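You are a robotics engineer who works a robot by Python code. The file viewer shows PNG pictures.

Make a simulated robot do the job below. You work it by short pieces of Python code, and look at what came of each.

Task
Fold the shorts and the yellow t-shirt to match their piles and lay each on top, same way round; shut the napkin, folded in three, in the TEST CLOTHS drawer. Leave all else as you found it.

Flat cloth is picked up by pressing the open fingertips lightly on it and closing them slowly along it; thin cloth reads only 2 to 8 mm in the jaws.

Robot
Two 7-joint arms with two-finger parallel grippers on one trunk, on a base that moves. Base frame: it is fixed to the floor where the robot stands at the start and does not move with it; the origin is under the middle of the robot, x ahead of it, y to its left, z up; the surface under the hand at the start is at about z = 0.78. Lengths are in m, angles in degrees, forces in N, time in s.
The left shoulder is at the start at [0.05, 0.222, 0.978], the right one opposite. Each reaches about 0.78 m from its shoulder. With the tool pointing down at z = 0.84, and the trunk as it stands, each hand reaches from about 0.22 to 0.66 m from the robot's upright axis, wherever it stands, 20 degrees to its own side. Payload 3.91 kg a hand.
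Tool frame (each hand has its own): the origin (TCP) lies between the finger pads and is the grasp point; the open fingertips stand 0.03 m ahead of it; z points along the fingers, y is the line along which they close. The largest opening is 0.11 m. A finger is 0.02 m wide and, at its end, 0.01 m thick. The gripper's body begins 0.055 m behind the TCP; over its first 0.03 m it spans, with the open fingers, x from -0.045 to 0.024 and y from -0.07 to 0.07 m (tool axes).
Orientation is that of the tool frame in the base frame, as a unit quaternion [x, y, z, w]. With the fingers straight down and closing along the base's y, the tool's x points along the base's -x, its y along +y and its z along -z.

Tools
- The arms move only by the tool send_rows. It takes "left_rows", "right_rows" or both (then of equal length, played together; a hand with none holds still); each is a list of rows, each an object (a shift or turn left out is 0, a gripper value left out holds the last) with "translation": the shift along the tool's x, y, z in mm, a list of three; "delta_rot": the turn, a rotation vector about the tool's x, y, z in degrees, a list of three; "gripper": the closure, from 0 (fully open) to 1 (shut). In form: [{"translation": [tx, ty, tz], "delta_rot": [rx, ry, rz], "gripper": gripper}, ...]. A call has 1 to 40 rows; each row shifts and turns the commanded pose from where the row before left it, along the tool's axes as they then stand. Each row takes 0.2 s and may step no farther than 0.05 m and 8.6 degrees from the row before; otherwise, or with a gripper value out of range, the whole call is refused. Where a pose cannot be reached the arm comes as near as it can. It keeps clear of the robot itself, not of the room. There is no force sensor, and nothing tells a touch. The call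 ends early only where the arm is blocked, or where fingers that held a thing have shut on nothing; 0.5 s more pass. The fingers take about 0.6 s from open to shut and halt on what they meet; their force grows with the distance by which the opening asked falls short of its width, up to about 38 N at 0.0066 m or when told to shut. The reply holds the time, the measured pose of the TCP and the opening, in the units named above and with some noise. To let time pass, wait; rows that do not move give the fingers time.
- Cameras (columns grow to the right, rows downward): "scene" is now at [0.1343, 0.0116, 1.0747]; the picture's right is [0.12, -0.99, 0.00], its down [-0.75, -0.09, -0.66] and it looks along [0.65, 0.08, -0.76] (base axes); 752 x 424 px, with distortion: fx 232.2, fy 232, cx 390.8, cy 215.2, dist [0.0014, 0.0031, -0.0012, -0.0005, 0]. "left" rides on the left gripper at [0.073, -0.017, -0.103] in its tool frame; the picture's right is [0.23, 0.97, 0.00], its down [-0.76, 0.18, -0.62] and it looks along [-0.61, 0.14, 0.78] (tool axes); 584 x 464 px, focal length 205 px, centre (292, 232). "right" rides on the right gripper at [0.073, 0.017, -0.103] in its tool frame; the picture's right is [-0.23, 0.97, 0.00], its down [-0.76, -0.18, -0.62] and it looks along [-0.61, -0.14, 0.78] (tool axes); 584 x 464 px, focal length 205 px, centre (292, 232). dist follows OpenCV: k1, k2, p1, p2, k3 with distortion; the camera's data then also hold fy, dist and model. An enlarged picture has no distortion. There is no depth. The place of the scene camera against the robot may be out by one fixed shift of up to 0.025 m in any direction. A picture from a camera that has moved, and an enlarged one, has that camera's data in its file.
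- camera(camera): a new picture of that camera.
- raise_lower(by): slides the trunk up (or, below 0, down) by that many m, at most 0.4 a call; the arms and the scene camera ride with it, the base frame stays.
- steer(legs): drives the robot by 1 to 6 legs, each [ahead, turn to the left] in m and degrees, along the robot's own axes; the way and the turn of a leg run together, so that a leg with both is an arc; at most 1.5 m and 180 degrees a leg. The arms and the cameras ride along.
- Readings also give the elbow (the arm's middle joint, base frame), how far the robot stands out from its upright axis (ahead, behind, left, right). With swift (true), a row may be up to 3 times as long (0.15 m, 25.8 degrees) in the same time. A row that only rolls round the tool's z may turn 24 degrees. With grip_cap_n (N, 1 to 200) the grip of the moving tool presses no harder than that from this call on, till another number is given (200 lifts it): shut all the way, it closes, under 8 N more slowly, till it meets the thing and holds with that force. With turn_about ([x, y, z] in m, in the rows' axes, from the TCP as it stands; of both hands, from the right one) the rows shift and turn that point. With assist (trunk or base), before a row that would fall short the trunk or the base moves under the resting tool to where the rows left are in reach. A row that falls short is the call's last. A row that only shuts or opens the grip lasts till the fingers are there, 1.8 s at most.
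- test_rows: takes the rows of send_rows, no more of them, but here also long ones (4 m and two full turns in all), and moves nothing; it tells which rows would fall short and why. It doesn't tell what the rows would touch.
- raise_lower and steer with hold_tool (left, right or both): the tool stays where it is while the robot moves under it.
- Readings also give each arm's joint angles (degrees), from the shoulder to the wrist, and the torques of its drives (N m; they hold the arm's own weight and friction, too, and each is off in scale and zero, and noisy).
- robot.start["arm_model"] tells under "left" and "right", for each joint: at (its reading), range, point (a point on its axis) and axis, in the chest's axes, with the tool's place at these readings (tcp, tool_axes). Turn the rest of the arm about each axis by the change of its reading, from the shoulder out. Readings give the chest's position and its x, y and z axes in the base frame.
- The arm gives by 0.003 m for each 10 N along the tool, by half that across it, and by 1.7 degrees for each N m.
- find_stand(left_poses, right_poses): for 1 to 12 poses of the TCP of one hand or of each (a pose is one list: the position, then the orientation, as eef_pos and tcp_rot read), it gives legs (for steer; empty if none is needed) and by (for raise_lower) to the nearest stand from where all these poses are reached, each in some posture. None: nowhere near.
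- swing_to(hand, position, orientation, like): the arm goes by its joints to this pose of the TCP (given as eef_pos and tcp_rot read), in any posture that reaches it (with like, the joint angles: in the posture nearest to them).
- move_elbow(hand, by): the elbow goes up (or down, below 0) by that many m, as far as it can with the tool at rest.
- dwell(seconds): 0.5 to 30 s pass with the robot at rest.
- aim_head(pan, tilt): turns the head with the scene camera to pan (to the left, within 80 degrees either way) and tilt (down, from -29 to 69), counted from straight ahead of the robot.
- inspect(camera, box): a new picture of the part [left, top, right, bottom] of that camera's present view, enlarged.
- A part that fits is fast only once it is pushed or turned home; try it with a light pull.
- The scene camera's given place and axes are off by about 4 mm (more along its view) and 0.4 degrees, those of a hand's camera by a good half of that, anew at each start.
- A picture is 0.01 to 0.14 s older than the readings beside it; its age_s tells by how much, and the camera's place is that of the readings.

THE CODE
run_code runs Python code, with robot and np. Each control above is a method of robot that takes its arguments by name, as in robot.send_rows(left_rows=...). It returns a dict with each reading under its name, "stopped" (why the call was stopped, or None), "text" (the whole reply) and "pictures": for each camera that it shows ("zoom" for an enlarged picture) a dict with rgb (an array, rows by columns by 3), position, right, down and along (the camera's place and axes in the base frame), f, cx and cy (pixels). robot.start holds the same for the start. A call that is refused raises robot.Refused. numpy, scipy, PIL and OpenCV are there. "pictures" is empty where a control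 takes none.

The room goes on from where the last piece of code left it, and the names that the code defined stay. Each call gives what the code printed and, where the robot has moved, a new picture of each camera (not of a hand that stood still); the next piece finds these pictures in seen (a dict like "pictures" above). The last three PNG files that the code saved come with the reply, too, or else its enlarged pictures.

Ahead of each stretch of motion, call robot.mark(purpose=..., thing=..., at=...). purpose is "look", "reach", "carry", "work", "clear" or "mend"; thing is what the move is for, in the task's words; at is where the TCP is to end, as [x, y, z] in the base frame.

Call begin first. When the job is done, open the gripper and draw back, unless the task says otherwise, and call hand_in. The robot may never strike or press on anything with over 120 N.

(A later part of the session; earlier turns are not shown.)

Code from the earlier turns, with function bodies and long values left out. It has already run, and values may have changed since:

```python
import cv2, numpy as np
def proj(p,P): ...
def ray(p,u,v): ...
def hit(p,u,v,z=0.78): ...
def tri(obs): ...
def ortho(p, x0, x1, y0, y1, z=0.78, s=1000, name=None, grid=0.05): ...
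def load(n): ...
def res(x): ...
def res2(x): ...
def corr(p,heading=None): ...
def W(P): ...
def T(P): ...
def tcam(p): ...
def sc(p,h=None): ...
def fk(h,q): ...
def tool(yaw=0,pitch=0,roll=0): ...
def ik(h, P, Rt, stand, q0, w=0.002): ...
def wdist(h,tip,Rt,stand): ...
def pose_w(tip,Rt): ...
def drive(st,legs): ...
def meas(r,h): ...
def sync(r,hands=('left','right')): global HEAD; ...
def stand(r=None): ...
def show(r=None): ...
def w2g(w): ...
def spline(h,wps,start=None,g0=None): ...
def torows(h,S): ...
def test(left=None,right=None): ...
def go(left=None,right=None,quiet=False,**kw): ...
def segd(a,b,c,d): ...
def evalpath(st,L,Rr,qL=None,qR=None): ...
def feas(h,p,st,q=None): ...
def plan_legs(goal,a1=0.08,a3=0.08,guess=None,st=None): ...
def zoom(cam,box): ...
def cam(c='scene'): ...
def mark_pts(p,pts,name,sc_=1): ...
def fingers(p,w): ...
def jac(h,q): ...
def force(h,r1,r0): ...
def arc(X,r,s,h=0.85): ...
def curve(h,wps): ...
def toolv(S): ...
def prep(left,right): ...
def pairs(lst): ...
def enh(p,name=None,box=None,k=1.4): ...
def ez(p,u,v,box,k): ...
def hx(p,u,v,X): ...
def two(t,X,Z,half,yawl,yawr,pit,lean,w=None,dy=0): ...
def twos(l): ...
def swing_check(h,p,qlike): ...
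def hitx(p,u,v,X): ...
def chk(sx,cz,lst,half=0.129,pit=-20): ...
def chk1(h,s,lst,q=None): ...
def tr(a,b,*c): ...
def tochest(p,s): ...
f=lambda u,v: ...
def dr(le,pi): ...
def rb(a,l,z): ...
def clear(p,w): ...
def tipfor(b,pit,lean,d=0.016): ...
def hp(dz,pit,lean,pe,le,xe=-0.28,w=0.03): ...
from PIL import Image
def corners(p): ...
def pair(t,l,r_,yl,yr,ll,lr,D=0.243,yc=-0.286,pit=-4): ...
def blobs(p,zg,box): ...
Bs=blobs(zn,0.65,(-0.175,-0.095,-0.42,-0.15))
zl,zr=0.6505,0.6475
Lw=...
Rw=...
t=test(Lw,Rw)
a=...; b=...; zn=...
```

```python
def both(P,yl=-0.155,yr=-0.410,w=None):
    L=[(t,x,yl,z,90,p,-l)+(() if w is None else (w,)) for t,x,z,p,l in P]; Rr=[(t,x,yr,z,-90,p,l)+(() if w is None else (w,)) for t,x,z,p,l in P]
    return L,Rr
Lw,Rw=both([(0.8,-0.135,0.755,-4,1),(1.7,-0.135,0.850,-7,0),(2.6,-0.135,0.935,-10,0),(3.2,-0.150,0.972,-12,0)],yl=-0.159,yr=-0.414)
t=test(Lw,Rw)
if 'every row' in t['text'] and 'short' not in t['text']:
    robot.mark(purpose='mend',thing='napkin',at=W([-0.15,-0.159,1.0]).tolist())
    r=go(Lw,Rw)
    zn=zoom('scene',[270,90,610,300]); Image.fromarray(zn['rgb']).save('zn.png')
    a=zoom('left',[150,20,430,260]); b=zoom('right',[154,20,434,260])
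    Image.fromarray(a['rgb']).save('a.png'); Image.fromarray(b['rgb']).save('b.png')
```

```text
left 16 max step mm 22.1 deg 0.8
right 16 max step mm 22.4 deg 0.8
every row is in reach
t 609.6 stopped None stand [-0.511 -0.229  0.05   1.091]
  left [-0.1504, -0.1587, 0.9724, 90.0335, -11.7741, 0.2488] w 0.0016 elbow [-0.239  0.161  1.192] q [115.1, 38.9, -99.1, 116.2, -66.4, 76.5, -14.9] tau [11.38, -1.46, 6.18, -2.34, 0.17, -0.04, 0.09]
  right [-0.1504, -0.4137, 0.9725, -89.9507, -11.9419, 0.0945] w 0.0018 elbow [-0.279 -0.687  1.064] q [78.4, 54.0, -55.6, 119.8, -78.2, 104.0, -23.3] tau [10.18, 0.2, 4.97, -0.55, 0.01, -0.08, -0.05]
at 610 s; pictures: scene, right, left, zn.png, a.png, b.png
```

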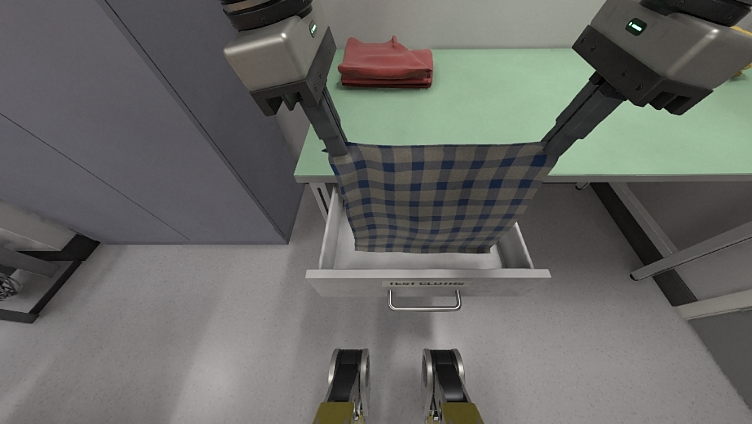

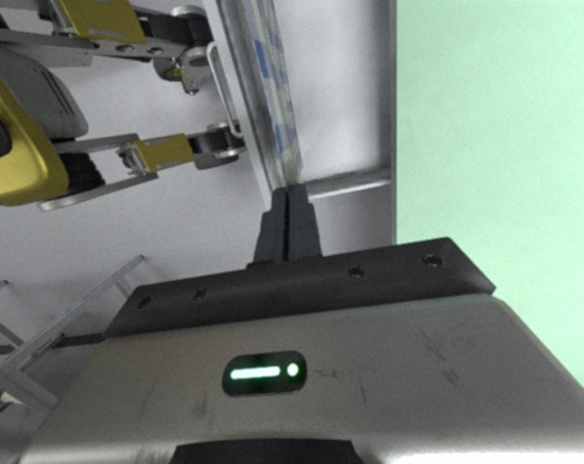

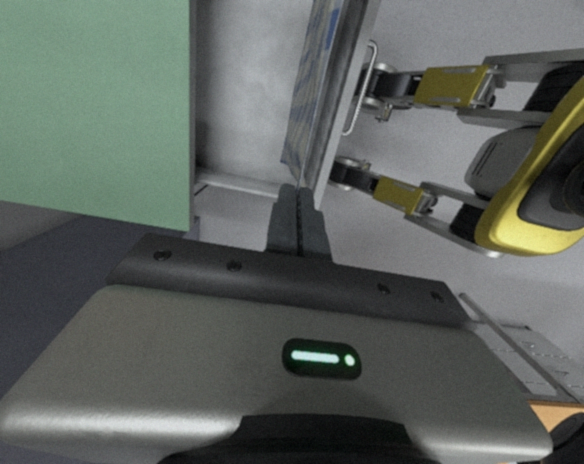

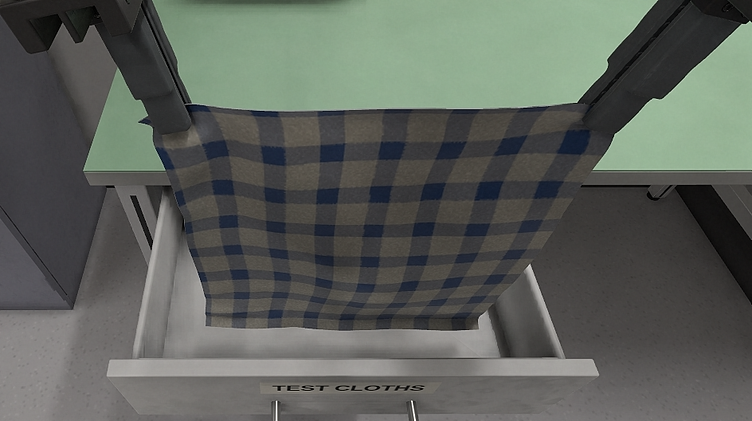

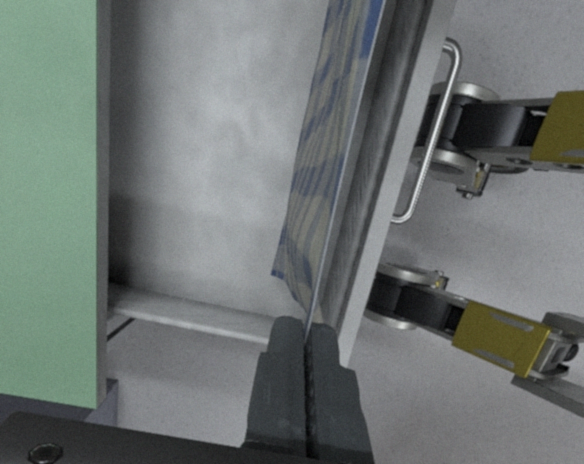

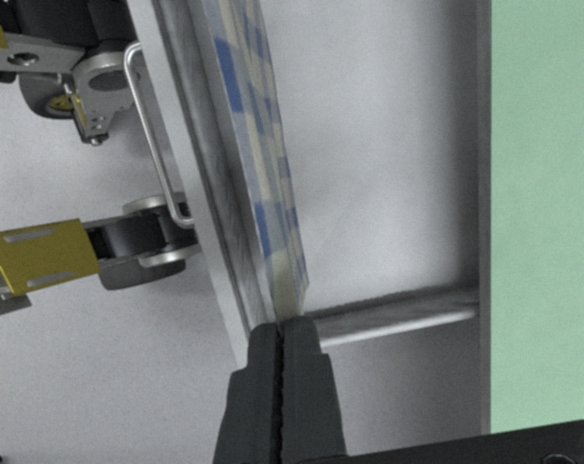

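```python
for uv in((206,326),(340,330),(478,329),(207,315),(479,316)): print(uv,[np.round(hitx(zn,*uv,X),3).tolist() for X in(-0.14,-0.15,-0.16)])
from scipy.interpolate import PchipInterpolator as PI
def sim(path,Lg=0.017,mu=0.8,L=0.30,N=25,grip=0.010,dt=2e-4,hold=0.6,snap=()):
    ds=L/N; g=9.81; B=g*Lg**3
    T_=np.array([p[0] for p in path]); f=PI(T_,np.array([p[1:3] for p in path]))
    tt=np.arange(0,T_[-1]+hold,dt); H=f(np.minimum(tt,T_[-1]))
    z=H[0,0]+1j*(H[0,1]+grip-ds*np.arange(N+1)); v=np.zeros(N+1,complex); anc=z.real.copy()
    m=ds; ks=m*(0.45/dt)**2; kb=B/ds; kc=m*(0.3/dt)**2; out={}; sn=list(snap)
    th0=np.zeros(N-1); th0[-1]=-1.4
    for k,t in enumerate(tt):
        e=np.diff(z); l=np.abs(e); u=e/l
        F=np.full(N+1,-1j*m*g); fs=(ks*(l-ds)+m*200*(np.diff(v)*u.conj()).real)*u; F[:-1]+=fs; F[1:]-=fs
        M=kb*(np.angle(u[1:]/u[:-1])-th0); n=1j*u/l
        F[2:]-=M*n[1:]; F[1:-1]+=M*(n[1:]+n[:-1]); F[:-2]-=M*n[:-1]
        fn=np.maximum(0,-kc*z.imag-(z.imag<0)*m*500*v.imag); ft=np.clip(-kc*(z.real-anc)-m*300*v.real,-mu*fn,mu*fn); anc=np.where(abs(ft)<mu*fn,anc,z.real+ft/kc)
        F+=ft+1j*fn; v+=dt*(F/m-6*v); z=z+dt*v
        if t<T_[-1]+0.05:
            z[0]=H[k,0]+1j*(H[k,1]+grip); z[1]=z[0]-1j*ds; v[:2]=0
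        if sn and t>=sn[0]: out[sn.pop(0)]=z.copy()
    return z,out
def rep(z,L=0.30):
    s=np.linspace(0,L,len(z)); from scipy.interpolate import CubicSpline
    ss=np.linspace(0,L,601); x=CubicSpline(s,z.real)(ss)
    i=np.argmin(np.where(ss<0.16,x,9)); j=np.argmax(np.where(ss>0.14,x,-9))
    return dict(A=round(x[0],3),near=(round(ss[i],3),round(x[i],3)),far=(round(ss[j],3),round(x[j],3)),B=round(x[-1],3),h=round(z.imag.max(),3))
import time; t0=time.time()
path=[(0,-0.165,0.30),(0.4,-0.165,0.283),(2.0,-0.065,0.183),(3.6,-0.165,0.09),(5.2,-0.075,0.010)]
z,o=sim(path,snap=(2.0,3.6,5.2)); print(rep(z),time.time()-t0)
def draw(zs,name='sim.png'):
    im=np.full((700,700,3),255,np.uint8)
    for x in np.arange(-0.22,0.02,0.02): cv2.line(im,(int((x+0.23)*2800),0),(int((x+0.23)*2800),700),(220,220,220),1); cv2.putText(im,'%.2f'%x,(int((x+0.23)*2800)-15,695),0,0.35,(0,0,0),1)
    for z,c in zip(zs,[(255,0,0),(0,160,0),(0,0,255),(0,0,0),(200,100,0),(150,0,150)]): cv2.polylines(im,[np.c_[(z.real+0.23)*2800,670-z.imag*2800].astype(np.int32)],False,c,2)
    Image.fromarray(im).save(name)
draw(list(o.values())+[z])
```

```text
(206, 326) [[-0.14, -0.135, 0.666], [-0.15, -0.138, 0.687], [-0.16, -0.142, 0.707]]
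(340, 330) [[-0.14, -0.293, 0.654], [-0.15, -0.29, 0.675], [-0.16, -0.286, 0.696]]
(478, 329) [[-0.14, -0.457, 0.655], [-0.15, -0.447, 0.676], [-0.16, -0.437, 0.697]]
(207, 315) [[-0.14, -0.14, 0.694], [-0.15, -0.143, 0.713], [-0.16, -0.146, 0.733]]
(479, 316) [[-0.14, -0.446, 0.688], [-0.15, -0.436, 0.708], [-0.16, -0.427, 0.728]]
{'A': np.float64(-0.059), 'near': (np.float64(0.096), np.float64(-0.15)), 'far': (np.float64(0.192), np.float64(-0.064)), 'B': np.float64(-0.162), 'h': np.float64(0.014)} 1.617598056793213
at 610 s; pictures: sim.png
```

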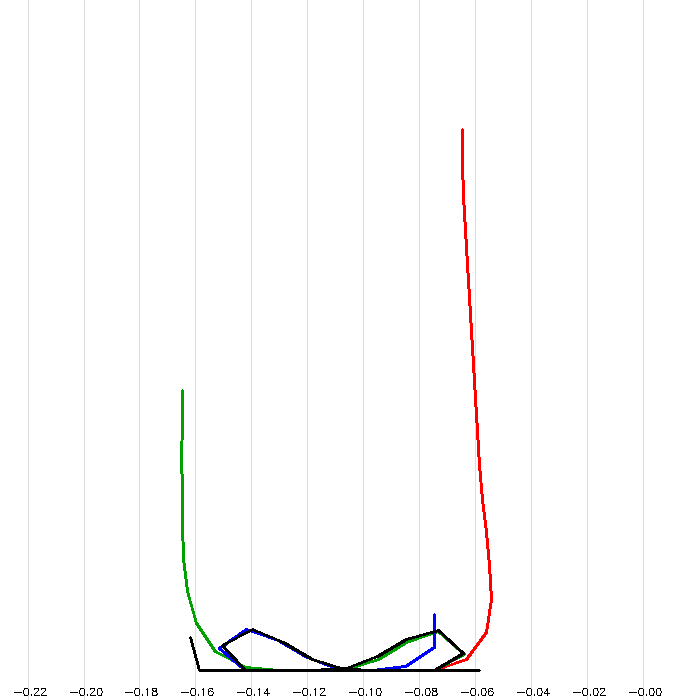

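```python
for nm,path in (('a',[(0,-0.172,0.30),(0.4,-0.170,0.283),(2.0,-0.075,0.192),(3.7,-0.180,0.092),(5.3,-0.086,0.008)]),
                ('b',[(0,-0.172,0.30),(0.4,-0.170,0.283),(2.0,-0.072,0.195),(3.7,-0.183,0.095),(5.3,-0.086,0.008)]),
                ('c',[(0,-0.172,0.30),(0.4,-0.170,0.283),(2.0,-0.070,0.190),(3.7,-0.185,0.092),(5.3,-0.086,0.008)])):
    for Lg,mu in((0.014,0.8),(0.017,0.5),(0.02,0.8)):
        z,o=sim(path,Lg=Lg,mu=mu); print(nm,Lg,mu,{k:np.round(v,3).tolist() for k,v in rep(z).items()})
```

```text
a 0.014 0.8 {'A': -0.072, 'near': [0.096, -0.166], 'far': [0.193, -0.073], 'B': -0.17, 'h': 0.011}
a 0.017 0.5 {'A': -0.072, 'near': [0.1, -0.166], 'far': [0.198, -0.08], 'B': -0.169, 'h': 0.013}
a 0.02 0.8 {'A': -0.072, 'near': [0.099, -0.164], 'far': [0.196, -0.079], 'B': -0.169, 'h': 0.016}
b 0.014 0.8 {'A': -0.072, 'near': [0.098, -0.166], 'far': [0.196, -0.078], 'B': -0.17, 'h': 0.012}
b 0.017 0.5 {'A': -0.072, 'near': [0.104, -0.169], 'far': [0.202, -0.082], 'B': -0.169, 'h': 0.013}
b 0.02 0.8 {'A': -0.072, 'near': [0.103, -0.166], 'far': [0.2, -0.082], 'B': -0.169, 'h': 0.017}
c 0.014 0.8 {'A': -0.072, 'near': [0.096, -0.166], 'far': [0.194, -0.074], 'B': -0.17, 'h': 0.011}
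c 0.017 0.5 {'A': -0.072, 'near': [0.103, -0.167], 'far': [0.2, -0.081], 'B': -0.169, 'h': 0.012}
c 0.02 0.8 {'A': -0.072, 'near': [0.101, -0.166], 'far': [0.198, -0.081], 'B': -0.169, 'h': 0.017}
at 610 s; pictures: none, as the robot has not moved
```

```python
path=[(0,-0.172,0.30),(0.4,-0.170,0.283),(2.0,-0.072,0.193),(2.5,-0.072,0.193),(4.2,-0.181,0.092),(4.7,-0.181,0.092),(6.3,-0.086,0.008)]
for Lg,mu in((0.014,0.8),(0.017,0.5),(0.02,0.8)):
    z,o=sim(path,Lg=Lg,mu=mu,snap=(2.4,4.6)); print(Lg,mu,{k:np.round(v,3).tolist() for k,v in rep(z).items()})
Lw,Rw=both([(0.7,-0.176,0.950,-11,0),(1.3,-0.177,0.930,-10,0),(3.0,-0.073,0.839,-7,0)],yl=-0.159,yr=-0.414)
t=test(Lw,Rw)
if 'every row' in t['text'] and 'short' not in t['text']:
    robot.mark(purpose='work',thing='napkin',at=W([-0.073,-0.159,0.869]).tolist())
    r=go(Lw,Rw)
    zn=zoom('scene',[320,160,540,284]); Image.fromarray(zn['rgb']).resize((1203,674)).save('zn.png')
    hl=cam('left'); hr=cam('right')
    ol=ortho(hl,-0.22,0.0,-0.30,-0.09,z=0.646,s=2800,grid=0.02); orr=ortho(hr,-0.22,0.0,-0.48,-0.27,z=0.646,s=2800,grid=0.02)
    n=min(len(ol),len(orr)); Image.fromarray(np.hstack([ol[:n],orr[:n]])).save('o2.png')
```

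```text
0.014 0.8 {'A': -0.072, 'near': [0.094, -0.162], 'far': [0.192, -0.069], 'B': -0.17, 'h': 0.011}
0.017 0.5 {'A': -0.071, 'near': [0.096, -0.163], 'far': [0.193, -0.074], 'B': -0.169, 'h': 0.014}
0.02 0.8 {'A': -0.072, 'near': [0.096, -0.161], 'far': [0.193, -0.076], 'B': -0.169, 'h': 0.017}
left 15 max step mm 21.8 deg 0.4
right 15 max step mm 21.8 deg 0.4
every row is in reach
t 615.8 stopped None stand [-0.511 -0.229  0.05   1.091]
  left [-0.0738, -0.1589, 0.8393, 89.894, -7.068, -0.2815] w 0.0016 elbow [-0.197  0.119  1.132] q [100.2, 29.5, -109.3, 99.8, -80.9, 68.0, -22.9] tau [13.06, -0.41, 6.03, -1.42, 0.03, -0.2, 0.02]
  right [-0.0733, -0.414, 0.839, -89.7086, -7.0658, -0.0949] w 0.0018 elbow [-0.259 -0.656  1.013] q [67.2, 46.0, -66.7, 103.6, -99.5, 94.3, -36.6] tau [12.01, 1.97, 5.57, 2.01, 0.0, -0.21, 0.02]
at 616 s; pictures: scene, right, left, zn.png, o2.png
```

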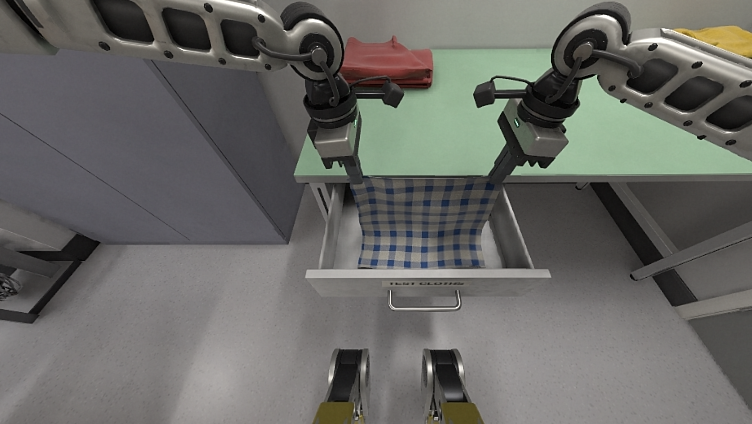

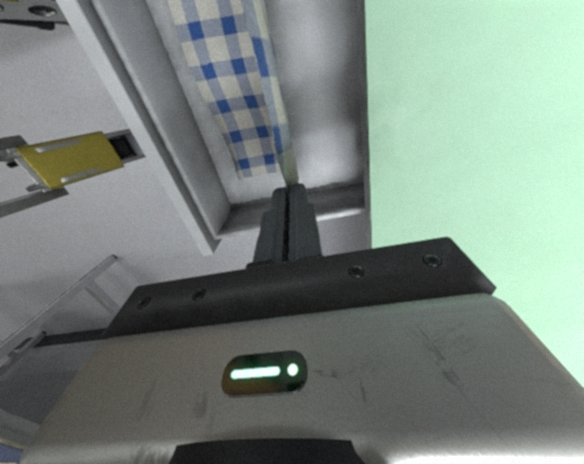

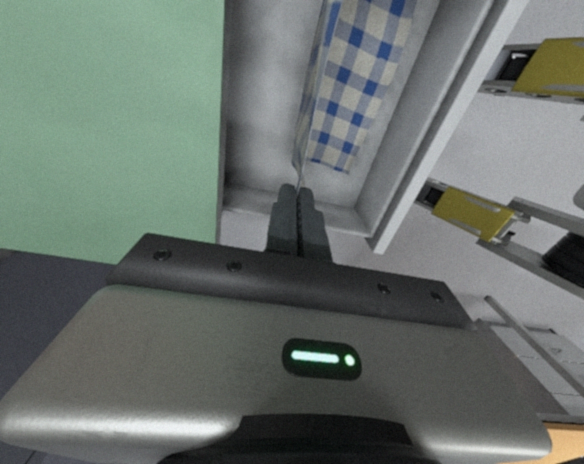

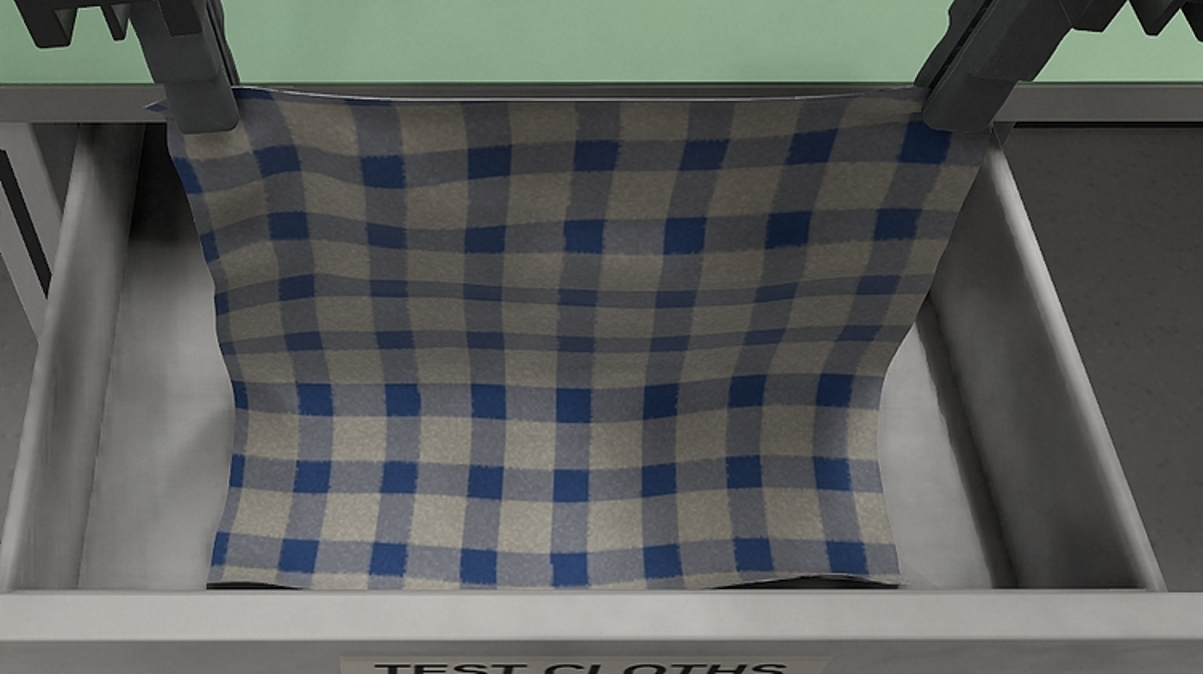

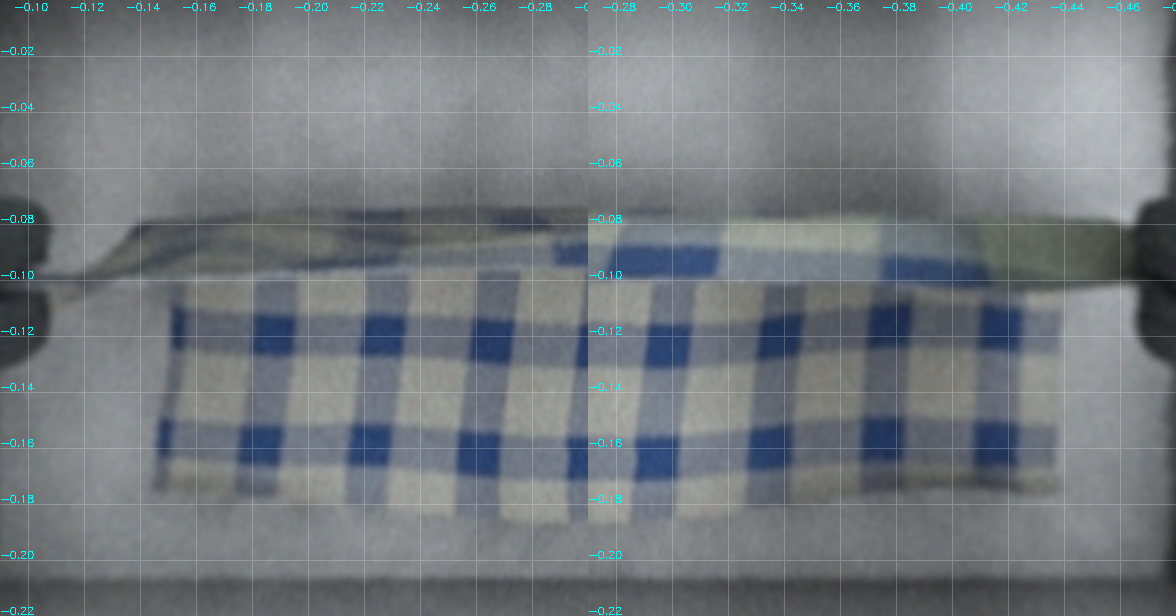

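```python
base=[(0,-0.180,0.30),(0.5,-0.180,0.283),(2.2,-0.074,0.192),(2.7,-0.074,0.192)]
for nm,rest in (('1',[(4.4,-0.190,0.098),(4.9,-0.190,0.098),(6.5,-0.096,0.008)]),
                ('2',[(3.5,-0.135,0.152),(4.4,-0.190,0.098),(4.9,-0.190,0.098),(5.7,-0.138,0.058),(6.5,-0.096,0.008)]),
                ('3',[(3.5,-0.140,0.156),(4.4,-0.190,0.100),(4.9,-0.190,0.100),(5.7,-0.135,0.060),(6.5,-0.094,0.008)])):
    for Lg,mu in((0.014,0.8),(0.017,0.5),(0.02,0.8)):
        z,o=sim(base+rest,Lg=Lg,mu=mu); print(nm,Lg,mu,{k:np.round(v,3).tolist() for k,v in rep(z).items()})
```

```text
1 0.014 0.8 {'A': -0.082, 'near': [0.094, -0.172], 'far': [0.192, -0.078], 'B': -0.178, 'h': 0.011}
1 0.017 0.5 {'A': -0.081, 'near': [0.098, -0.174], 'far': [0.195, -0.086], 'B': -0.177, 'h': 0.014}
1 0.02 0.8 {'A': -0.082, 'near': [0.098, -0.173], 'far': [0.195, -0.087], 'B': -0.178, 'h': 0.017}
2 0.014 0.8 {'A': -0.082, 'near': [0.096, -0.176], 'far': [0.194, -0.083], 'B': -0.178, 'h': 0.011}
2 0.017 0.5 {'A': -0.082, 'near': [0.099, -0.175], 'far': [0.197, -0.088], 'B': -0.177, 'h': 0.014}
2 0.02 0.8 {'A': -0.082, 'near': [0.098, -0.173], 'far': [0.196, -0.087], 'B': -0.178, 'h': 0.017}
3 0.014 0.8 {'A': -0.082, 'near': [0.101, -0.176], 'far': [0.2, -0.088], 'B': -0.178, 'h': 0.012}
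3 0.017 0.5 {'A': -0.08, 'near': [0.103, -0.176], 'far': [0.2, -0.089], 'B': -0.177, 'h': 0.012}
3 0.02 0.8 {'A': -0.079, 'near': [0.102, -0.172], 'far': [0.198, -0.089], 'B': -0.178, 'h': 0.017}
at 616 s; pictures: none, as the robot has not moved
```

```python
Lw,Rw=both([(0.8,-0.140,0.802,-5,-1),(1.7,-0.189,0.747,-4,-4)],yl=-0.161,yr=-0.416)
print(corners(Lw[-1][1:7]),corners(Rw[-1][1:7]))
t=test(Lw,Rw)
if 'every row' in t['text'] and 'short' not in t['text']:
    robot.mark(purpose='work',thing='napkin',at=W([-0.187,-0.161,0.777]).tolist())
    r=go(Lw,Rw)
    zn=zoom('scene',[320,190,540,314]); Image.fromarray(zn['rgb']).resize((1203,674)).save('zn.png')
    hl=cam('left'); hr=cam('right')
    ol=ortho(hl,-0.22,0.0,-0.30,-0.09,z=0.650,s=2800,grid=0.02); orr=ortho(hr,-0.22,0.0,-0.48,-0.27,z=0.650,s=2800,grid=0.02)
    n=min(len(ol),len(orr)); Image.fromarray(np.hstack([ol[:n],orr[:n]])).save('o2.png')
```

```text
[[-0.113, -0.11, 0.824], [-0.253, -0.11, 0.833], [-0.113, -0.179, 0.828], [-0.253, -0.179, 0.838]] [[-0.253, -0.467, 0.833], [-0.113, -0.467, 0.824], [-0.253, -0.398, 0.838], [-0.113, -0.398, 0.828]]
left 9 max step mm 21.0 deg 0.8
right 9 max step mm 21.0 deg 0.8
every row is in reach
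t 619.1 stopped None stand [-0.511 -0.229  0.05   1.09 ]
  left [-0.1895, -0.1613, 0.7474, 89.9782, -4.1414, 3.8214] w 0.0016 elbow [-0.191  0.113  1.094] q [92.7, 28.0, -118.8, 116.7, -96.6, 60.4, -1.1] tau [10.97, -0.67, 5.3, 0.92, 0.18, -0.09, 0.1]
  right [-0.1891, -0.4162, 0.7471, -89.9855, -4.0586, -3.8904] w 0.0018 elbow [-0.311 -0.686  0.981] q [52.9, 54.2, -73.9, 122.6, -110.3, 86.8, -24.7] tau [8.85, 2.89, 4.63, 3.1, 0.06, -0.1, 0.01]
at 619 s; pictures: scene, right, left, zn.png, o2.png
```

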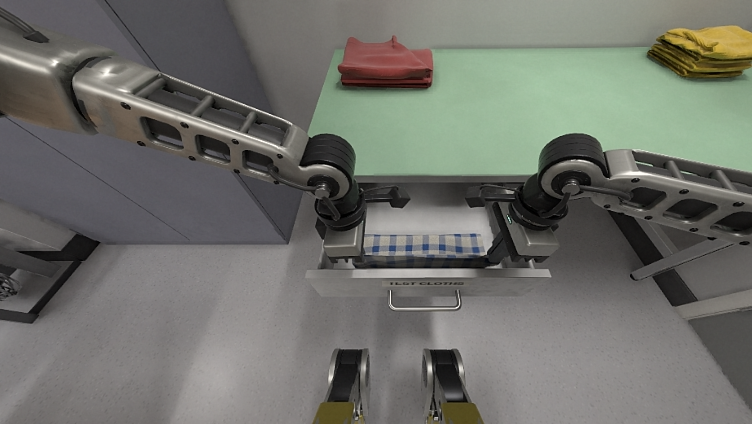

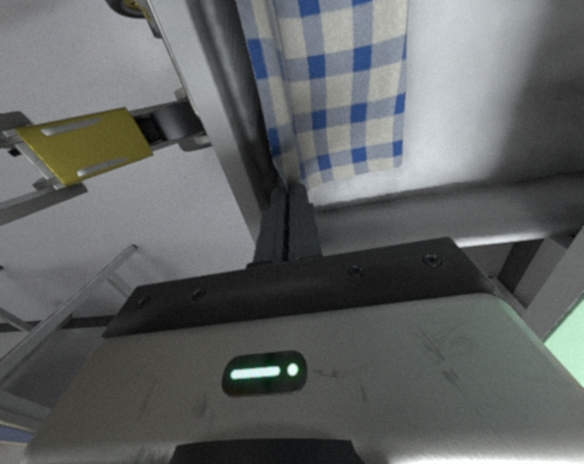

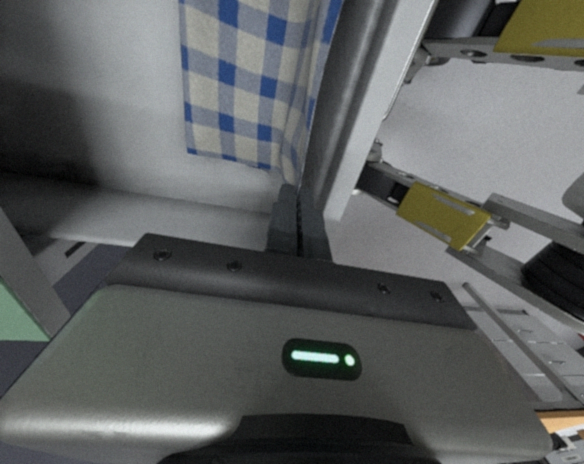

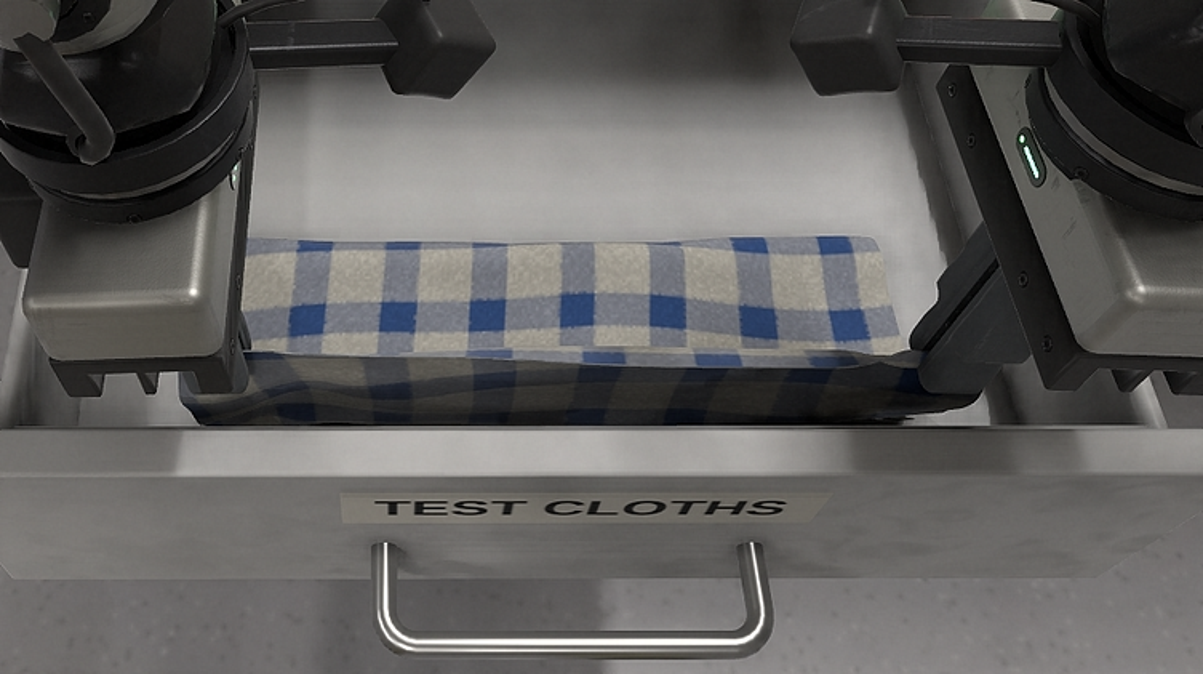

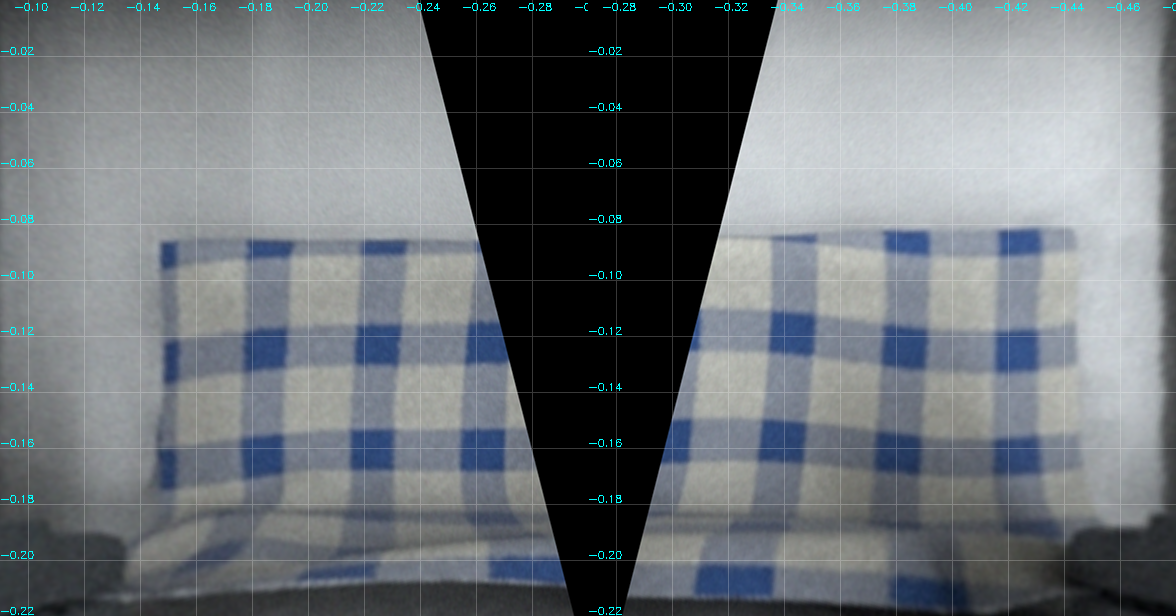

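```python
Lw,Rw=both([(0.8,-0.135,0.707,-4,0),(1.7,-0.094,0.660,-3,1)],yl=-0.163,yr=-0.418)
print(corners(Lw[-1][1:7]),corners(Rw[-1][1:7]))
t=test(Lw,Rw)
if 'every row' in t['text'] and 'short' not in t['text']:
    robot.mark(purpose='work',thing='napkin',at=W([-0.094,-0.163,0.69]).tolist())
    r=go(Lw,Rw)
    zn=zoom('scene',[320,190,540,314]); Image.fromarray(zn['rgb']).resize((1203,674)).save('zn.png')
    hl=cam('left'); hr=cam('right')
    ol=ortho(hl,-0.22,-0.04,-0.28,-0.12,z=0.652,s=3500,grid=0.02); orr=ortho(hr,-0.22,-0.04,-0.47,-0.31,z=0.652,s=3500,grid=0.02)
    n=min(len(ol),len(orr)); Image.fromarray(np.hstack([ol[:n],orr[:n]])).save('o2.png')
```

```text
[[-0.025, -0.114, 0.744], [-0.165, -0.114, 0.741], [-0.026, -0.183, 0.747], [-0.165, -0.183, 0.745]] [[-0.165, -0.467, 0.741], [-0.025, -0.467, 0.744], [-0.165, -0.398, 0.745], [-0.026, -0.398, 0.747]]
left 9 max step mm 18.0 deg 1.2
right 9 max step mm 18.0 deg 1.2
every row is in reach
t 621.6 stopped None stand [-0.511 -0.229  0.05   1.091]
  left [-0.0946, -0.1632, 0.6599, 89.8186, -2.9616, -1.018] w 0.0016 elbow [-0.181  0.073  1.041] q [81.8, 19.7, -120.9, 89.3, -98.9, 53.4, -15.5] tau [13.68, -0.77, 4.85, 0.02, 0.11, 0.01, 0.1]
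  right [-0.0943, -0.4182, 0.6603, -89.9901, -2.9645, 0.8531] w 0.0018 elbow [-0.282 -0.641  0.947] q [50.6, 42.3, -77.1, 95.3, -118.8, 75.6, -37.8] tau [10.84, 2.7, 5.05, 3.39, 0.01, -0.08, 0.03]
at 622 s; pictures: scene, right, left, zn.png, o2.png
```

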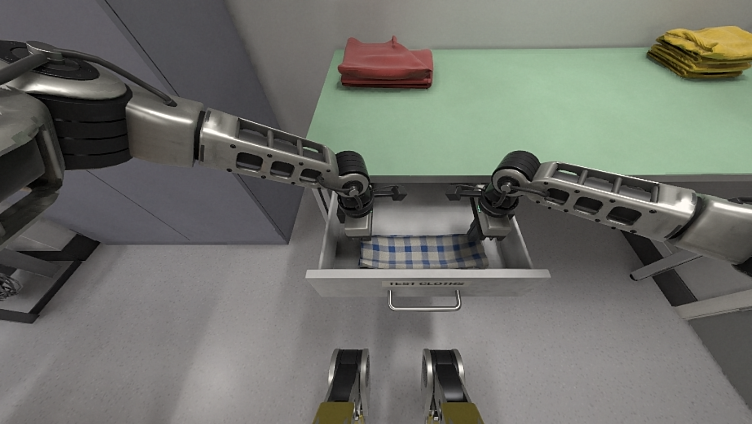

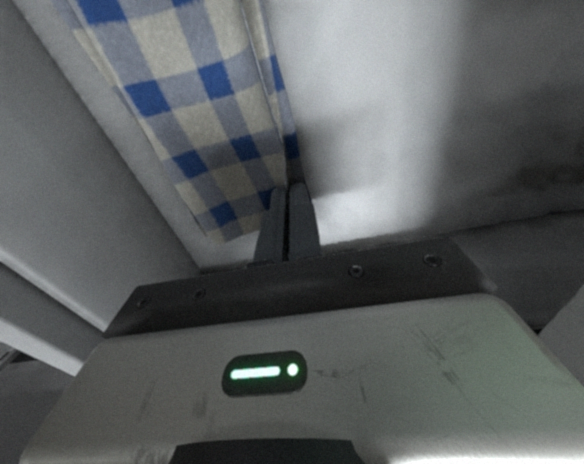

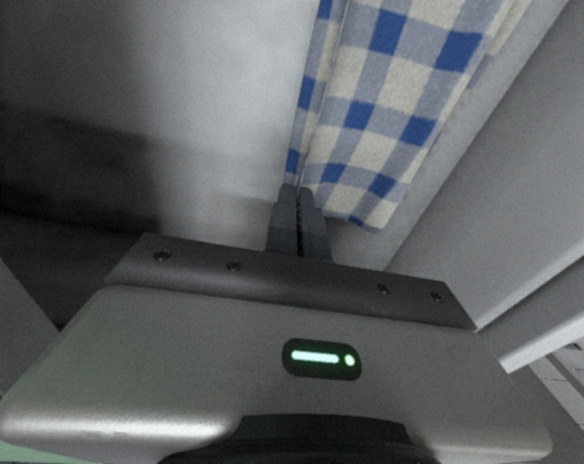

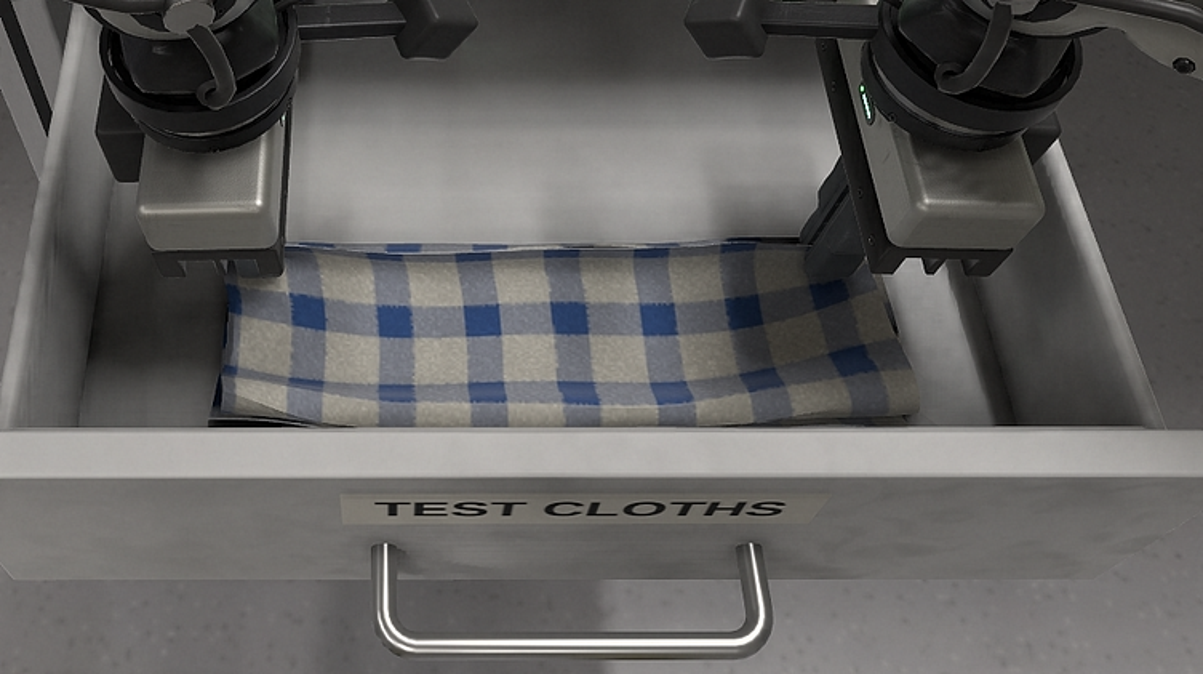

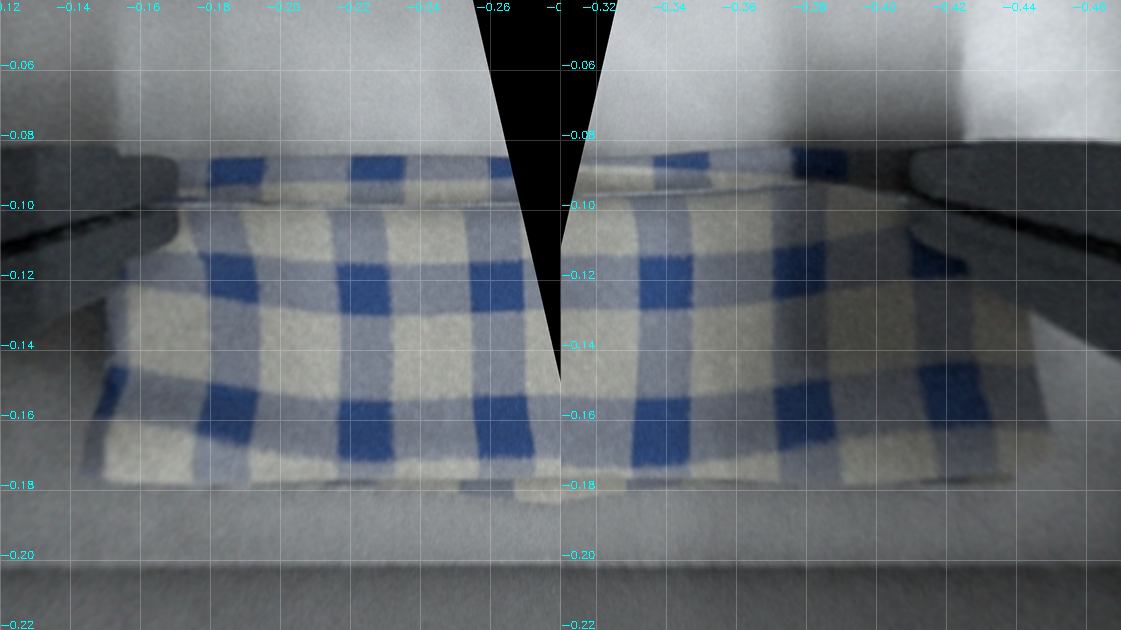

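```python
Lw=[(0.7,-0.094,-0.163,0.664,90,-3,-1,0.024),(1.4,-0.095,-0.163,0.715,90,-3,-1,0.026),(2.2,-0.105,-0.150,0.815,90,-6,-1,0.04),(2.9,-0.115,-0.100,0.880,90,-10,0,0.05)]
Rw=[(0.7,-0.094,-0.418,0.664,-90,-3,1,0.024),(1.4,-0.095,-0.418,0.715,-90,-3,1,0.026),(2.2,-0.135,-0.418,0.790,-90,-9,8,0.024),(2.9,-0.215,-0.418,0.800,-90,-18,18,0.012)]
t=test(Lw,Rw)
if 'every row' in t['text'] and 'short' not in t['text']:
    robot.mark(purpose='clear',thing='napkin',at=W([-0.115,-0.10,0.91]).tolist())
    r=go(Lw,Rw)
    zn=zoom('scene',[330,205,520,312]); Image.fromarray(zn['rgb']).resize((1203,674)).save('zn.png')
    hl=cam('left'); hr=cam('right')
    ol=ortho(hl,-0.22,-0.04,-0.48,-0.10,z=0.652,s=2800,grid=0.02); orr=ortho(hr,-0.22,-0.04,-0.48,-0.10,z=0.652,s=2800,grid=0.02)
    Image.fromarray(np.vstack([ol,orr])).save('o2.png')
```

```text
left 15 max step mm 27.9 deg 1.4
right 15 max step mm 28.1 deg 4.5
right hand would fall short: row 15 (row 15: joint 4 at its end (1 is at the shoulder); short by 0.01 m and 1.0 degrees; the last pose is in reach with the trunk moved by 0.05 m; with assist the robot looks for a place from which the rows are in reach)
at 622 s; pictures: scene
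```

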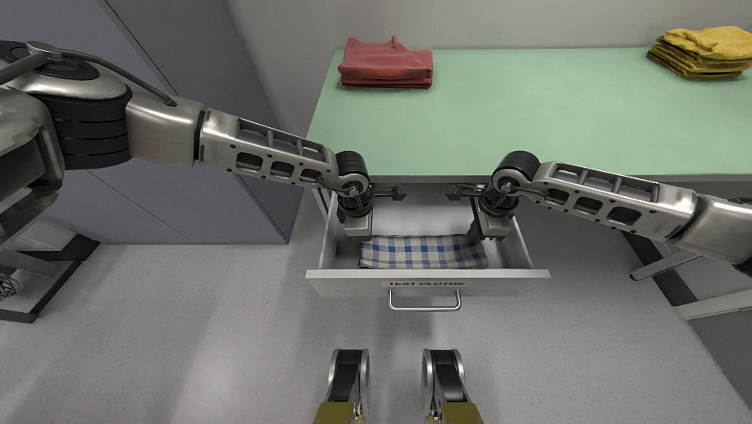

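```python
Rw=[(0.7,-0.094,-0.418,0.664,-90,-3,1,0.024),(1.4,-0.095,-0.418,0.715,-90,-3,1,0.026),(2.2,-0.130,-0.420,0.778,-90,-8,3,0.024),(2.9,-0.195,-0.425,0.782,-90,-14,5,0.012)]
t=test(Lw,Rw)
if 'every row' in t['text'] and 'short' not in t['text']:
    robot.mark(purpose='clear',thing='napkin',at=W([-0.115,-0.10,0.91]).tolist())
    r=go(Lw,Rw)
    zn=zoom('scene',[330,205,520,312]); Image.fromarray(zn['rgb']).resize((1203,674)).save('zn.png')
    hl=cam('left'); hr=cam('right')
    ol=ortho(hl,-0.22,-0.04,-0.48,-0.10,z=0.652,s=2800,grid=0.02); orr=ortho(hr,-0.22,-0.04,-0.48,-0.10,z=0.652,s=2800,grid=0.02)
    Image.fromarray(np.vstack([ol,orr])).save('o2.png')
```

```text
left 15 max step mm 27.9 deg 1.4
right 15 max step mm 22.0 deg 2.1
every row is in reach
t 625.6 stopped None stand [-0.511 -0.229  0.05   1.091]
  left [-0.116, -0.0993, 0.8801, 89.9955, -9.9983, -0.3171] w 0.0512 elbow [-0.249  0.19   1.148] q [106.6, 46.1, -108.8, 114.7, -78.2, 70.1, -24.9] tau [11.12, -2.05, 6.08, -1.06, 0.11, -0.17, 0.1]
  right [-0.1954, -0.4256, 0.7828, -89.8053, -14.1973, 4.9502] w 0.0114 elbow [-0.363 -0.726  1.016] q [50.6, 68.6, -69.5, 133.1, -108.7, 72.4, -29.0] tau [7.28, 2.95, 4.43, 2.31, 0.01, -0.26, -0.01]
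at 626 s; pictures: scene, right, left, zn.png, o2.png
```

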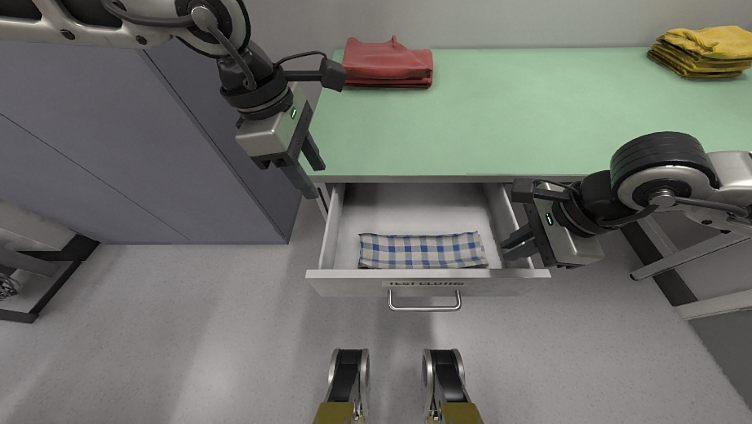

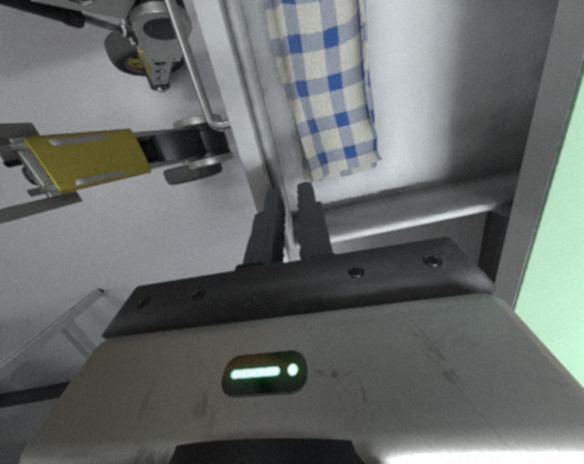

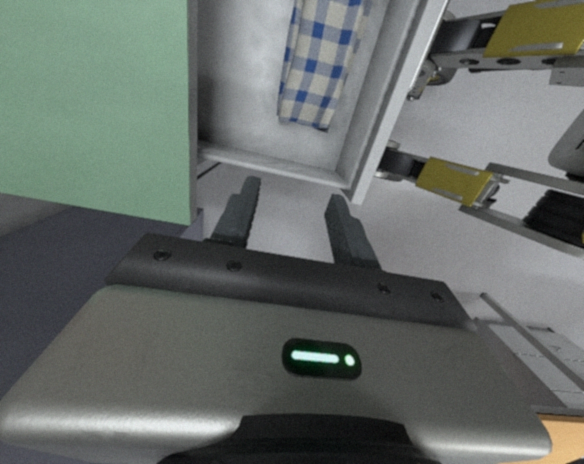

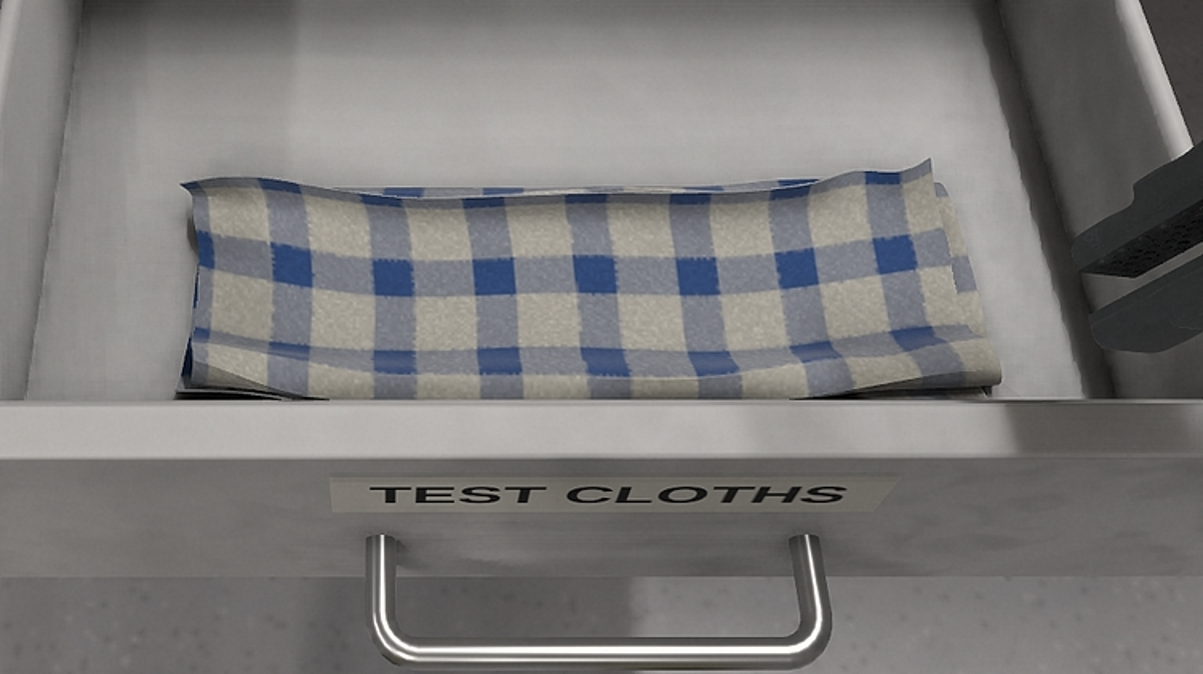

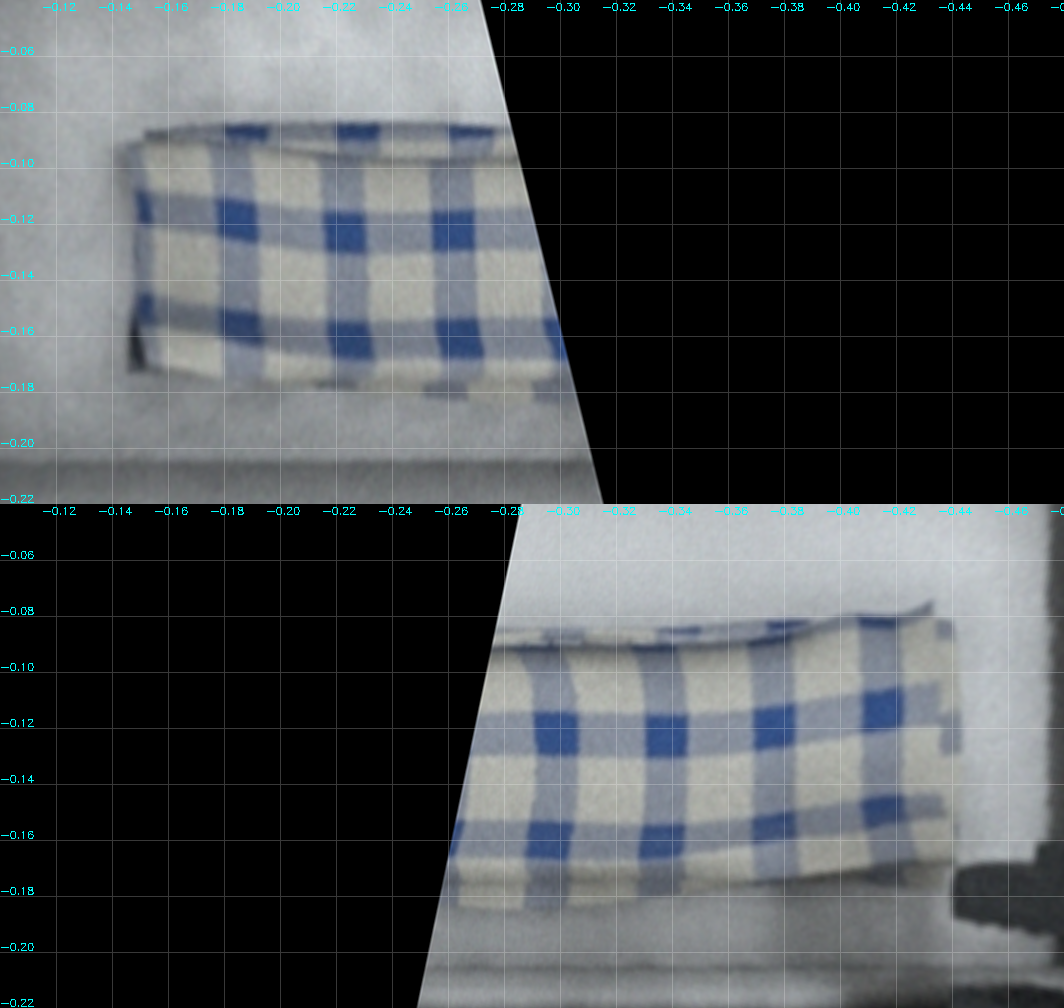

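```python
Y0=-0.425
Rw=[(0.7,-0.248,Y0,0.766,-90,-14,1,0.0),(1.3,-0.250,Y0,0.724,-90,-14,7,0.0),(2.1,-0.205,Y0,0.718,-90,-15,17,0.0),(3.1,-0.115,Y0,0.714,-90,-17,31,0.0),(4.0,-0.035,Y0,0.712,-90,-18,40,0.0),(4.8,-0.004,Y0,0.712,-90,-18,41,0.0)]
def fing(p):
    Rt=tool(*p[3:6]); out=[]
    for zz,tk in((0,0.01),(-0.03,0.016),(-0.05,0.018),(-0.085,0.022)):
        F=np.array(p[:3])+Rt.apply([[x,s*tk,zz] for x in(-0.01,0.01) for s in(-1,1)]); out.append(np.round(F[F[:,0].argmax()][[0,2]],3).tolist())
    return out
for w in Rw: print(fing(w[1:7]),corners(w[1:7]))
t=test(None,Rw)
if 'every row' in t['text'] and 'short' not in t['text']:
    robot.mark(purpose='work',thing='TEST CLOTHS drawer',at=W([-0.023,Y0-0.009,0.734]).tolist())
    r=go(None,Rw)
    zd3=zoom('scene',[280,160,560,260]); Image.fromarray(zd3['rgb']).resize((1400,500)).save('zd.png')
    b=zoom('right',[150,20,450,260]); Image.fromarray(b['rgb']).save('b.png')
```

```text
[[-0.238, 0.764], [-0.232, 0.793], [-0.231, 0.812], [-0.227, 0.846]] [[-0.319, -0.489, 0.836], [-0.179, -0.489, 0.839], [-0.32, -0.422, 0.853], [-0.18, -0.422, 0.855]]
[[-0.24, 0.723], [-0.237, 0.752], [-0.238, 0.772], [-0.238, 0.806]] [[-0.328, -0.489, 0.787], [-0.189, -0.489, 0.804], [-0.33, -0.422, 0.803], [-0.191, -0.422, 0.82]]
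[[-0.195, 0.718], [-0.197, 0.748], [-0.201, 0.767], [-0.207, 0.8]] [[-0.293, -0.49, 0.765], [-0.159, -0.49, 0.806], [-0.298, -0.424, 0.782], [-0.164, -0.424, 0.823]]
[[-0.105, 0.717], [-0.115, 0.744], [-0.123, 0.762], [-0.137, 0.793]] [[-0.21, -0.493, 0.736], [-0.09, -0.493, 0.808], [-0.22, -0.427, 0.754], [-0.1, -0.427, 0.826]]
[[-0.025, 0.716], [-0.039, 0.742], [-0.05, 0.758], [-0.068, 0.786]] [[-0.132, -0.494, 0.718], [-0.024, -0.494, 0.808], [-0.145, -0.428, 0.735], [-0.038, -0.428, 0.825]]
[[0.006, 0.716], [-0.009, 0.742], [-0.02, 0.757], [-0.038, 0.785]] [[-0.101, -0.494, 0.717], [0.005, -0.494, 0.808], [-0.115, -0.428, 0.733], [-0.009, -0.428, 0.825]]
right 24 max step mm 19.8 deg 3.0
every row is in reach
t 630.8 stopped None stand [-0.511 -0.229  0.05   1.091]
  left [-0.1159, -0.0994, 0.8799, 89.9885, -9.9143, -0.2399] w 0.0512 elbow [-0.249  0.19   1.148] q [106.6, 46.0, -108.8, 114.7, -78.3, 70.1, -24.9] tau [11.01, -1.21, 6.25, -0.91, 0.15, -0.18, 0.04]
  right [-0.0042, -0.4245, 0.7126, -90.0332, -18.2491, 40.8382] w 0.0 elbow [-0.335 -0.688  0.958] q [42.7, 55.1, -73.1, 103.7, -147.9, 35.6, -31.6] tau [9.97, 3.48, 5.69, 3.31, -0.31, -0.49, 0.01]
at 631 s; pictures: scene, right, zd.png, b.png
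```

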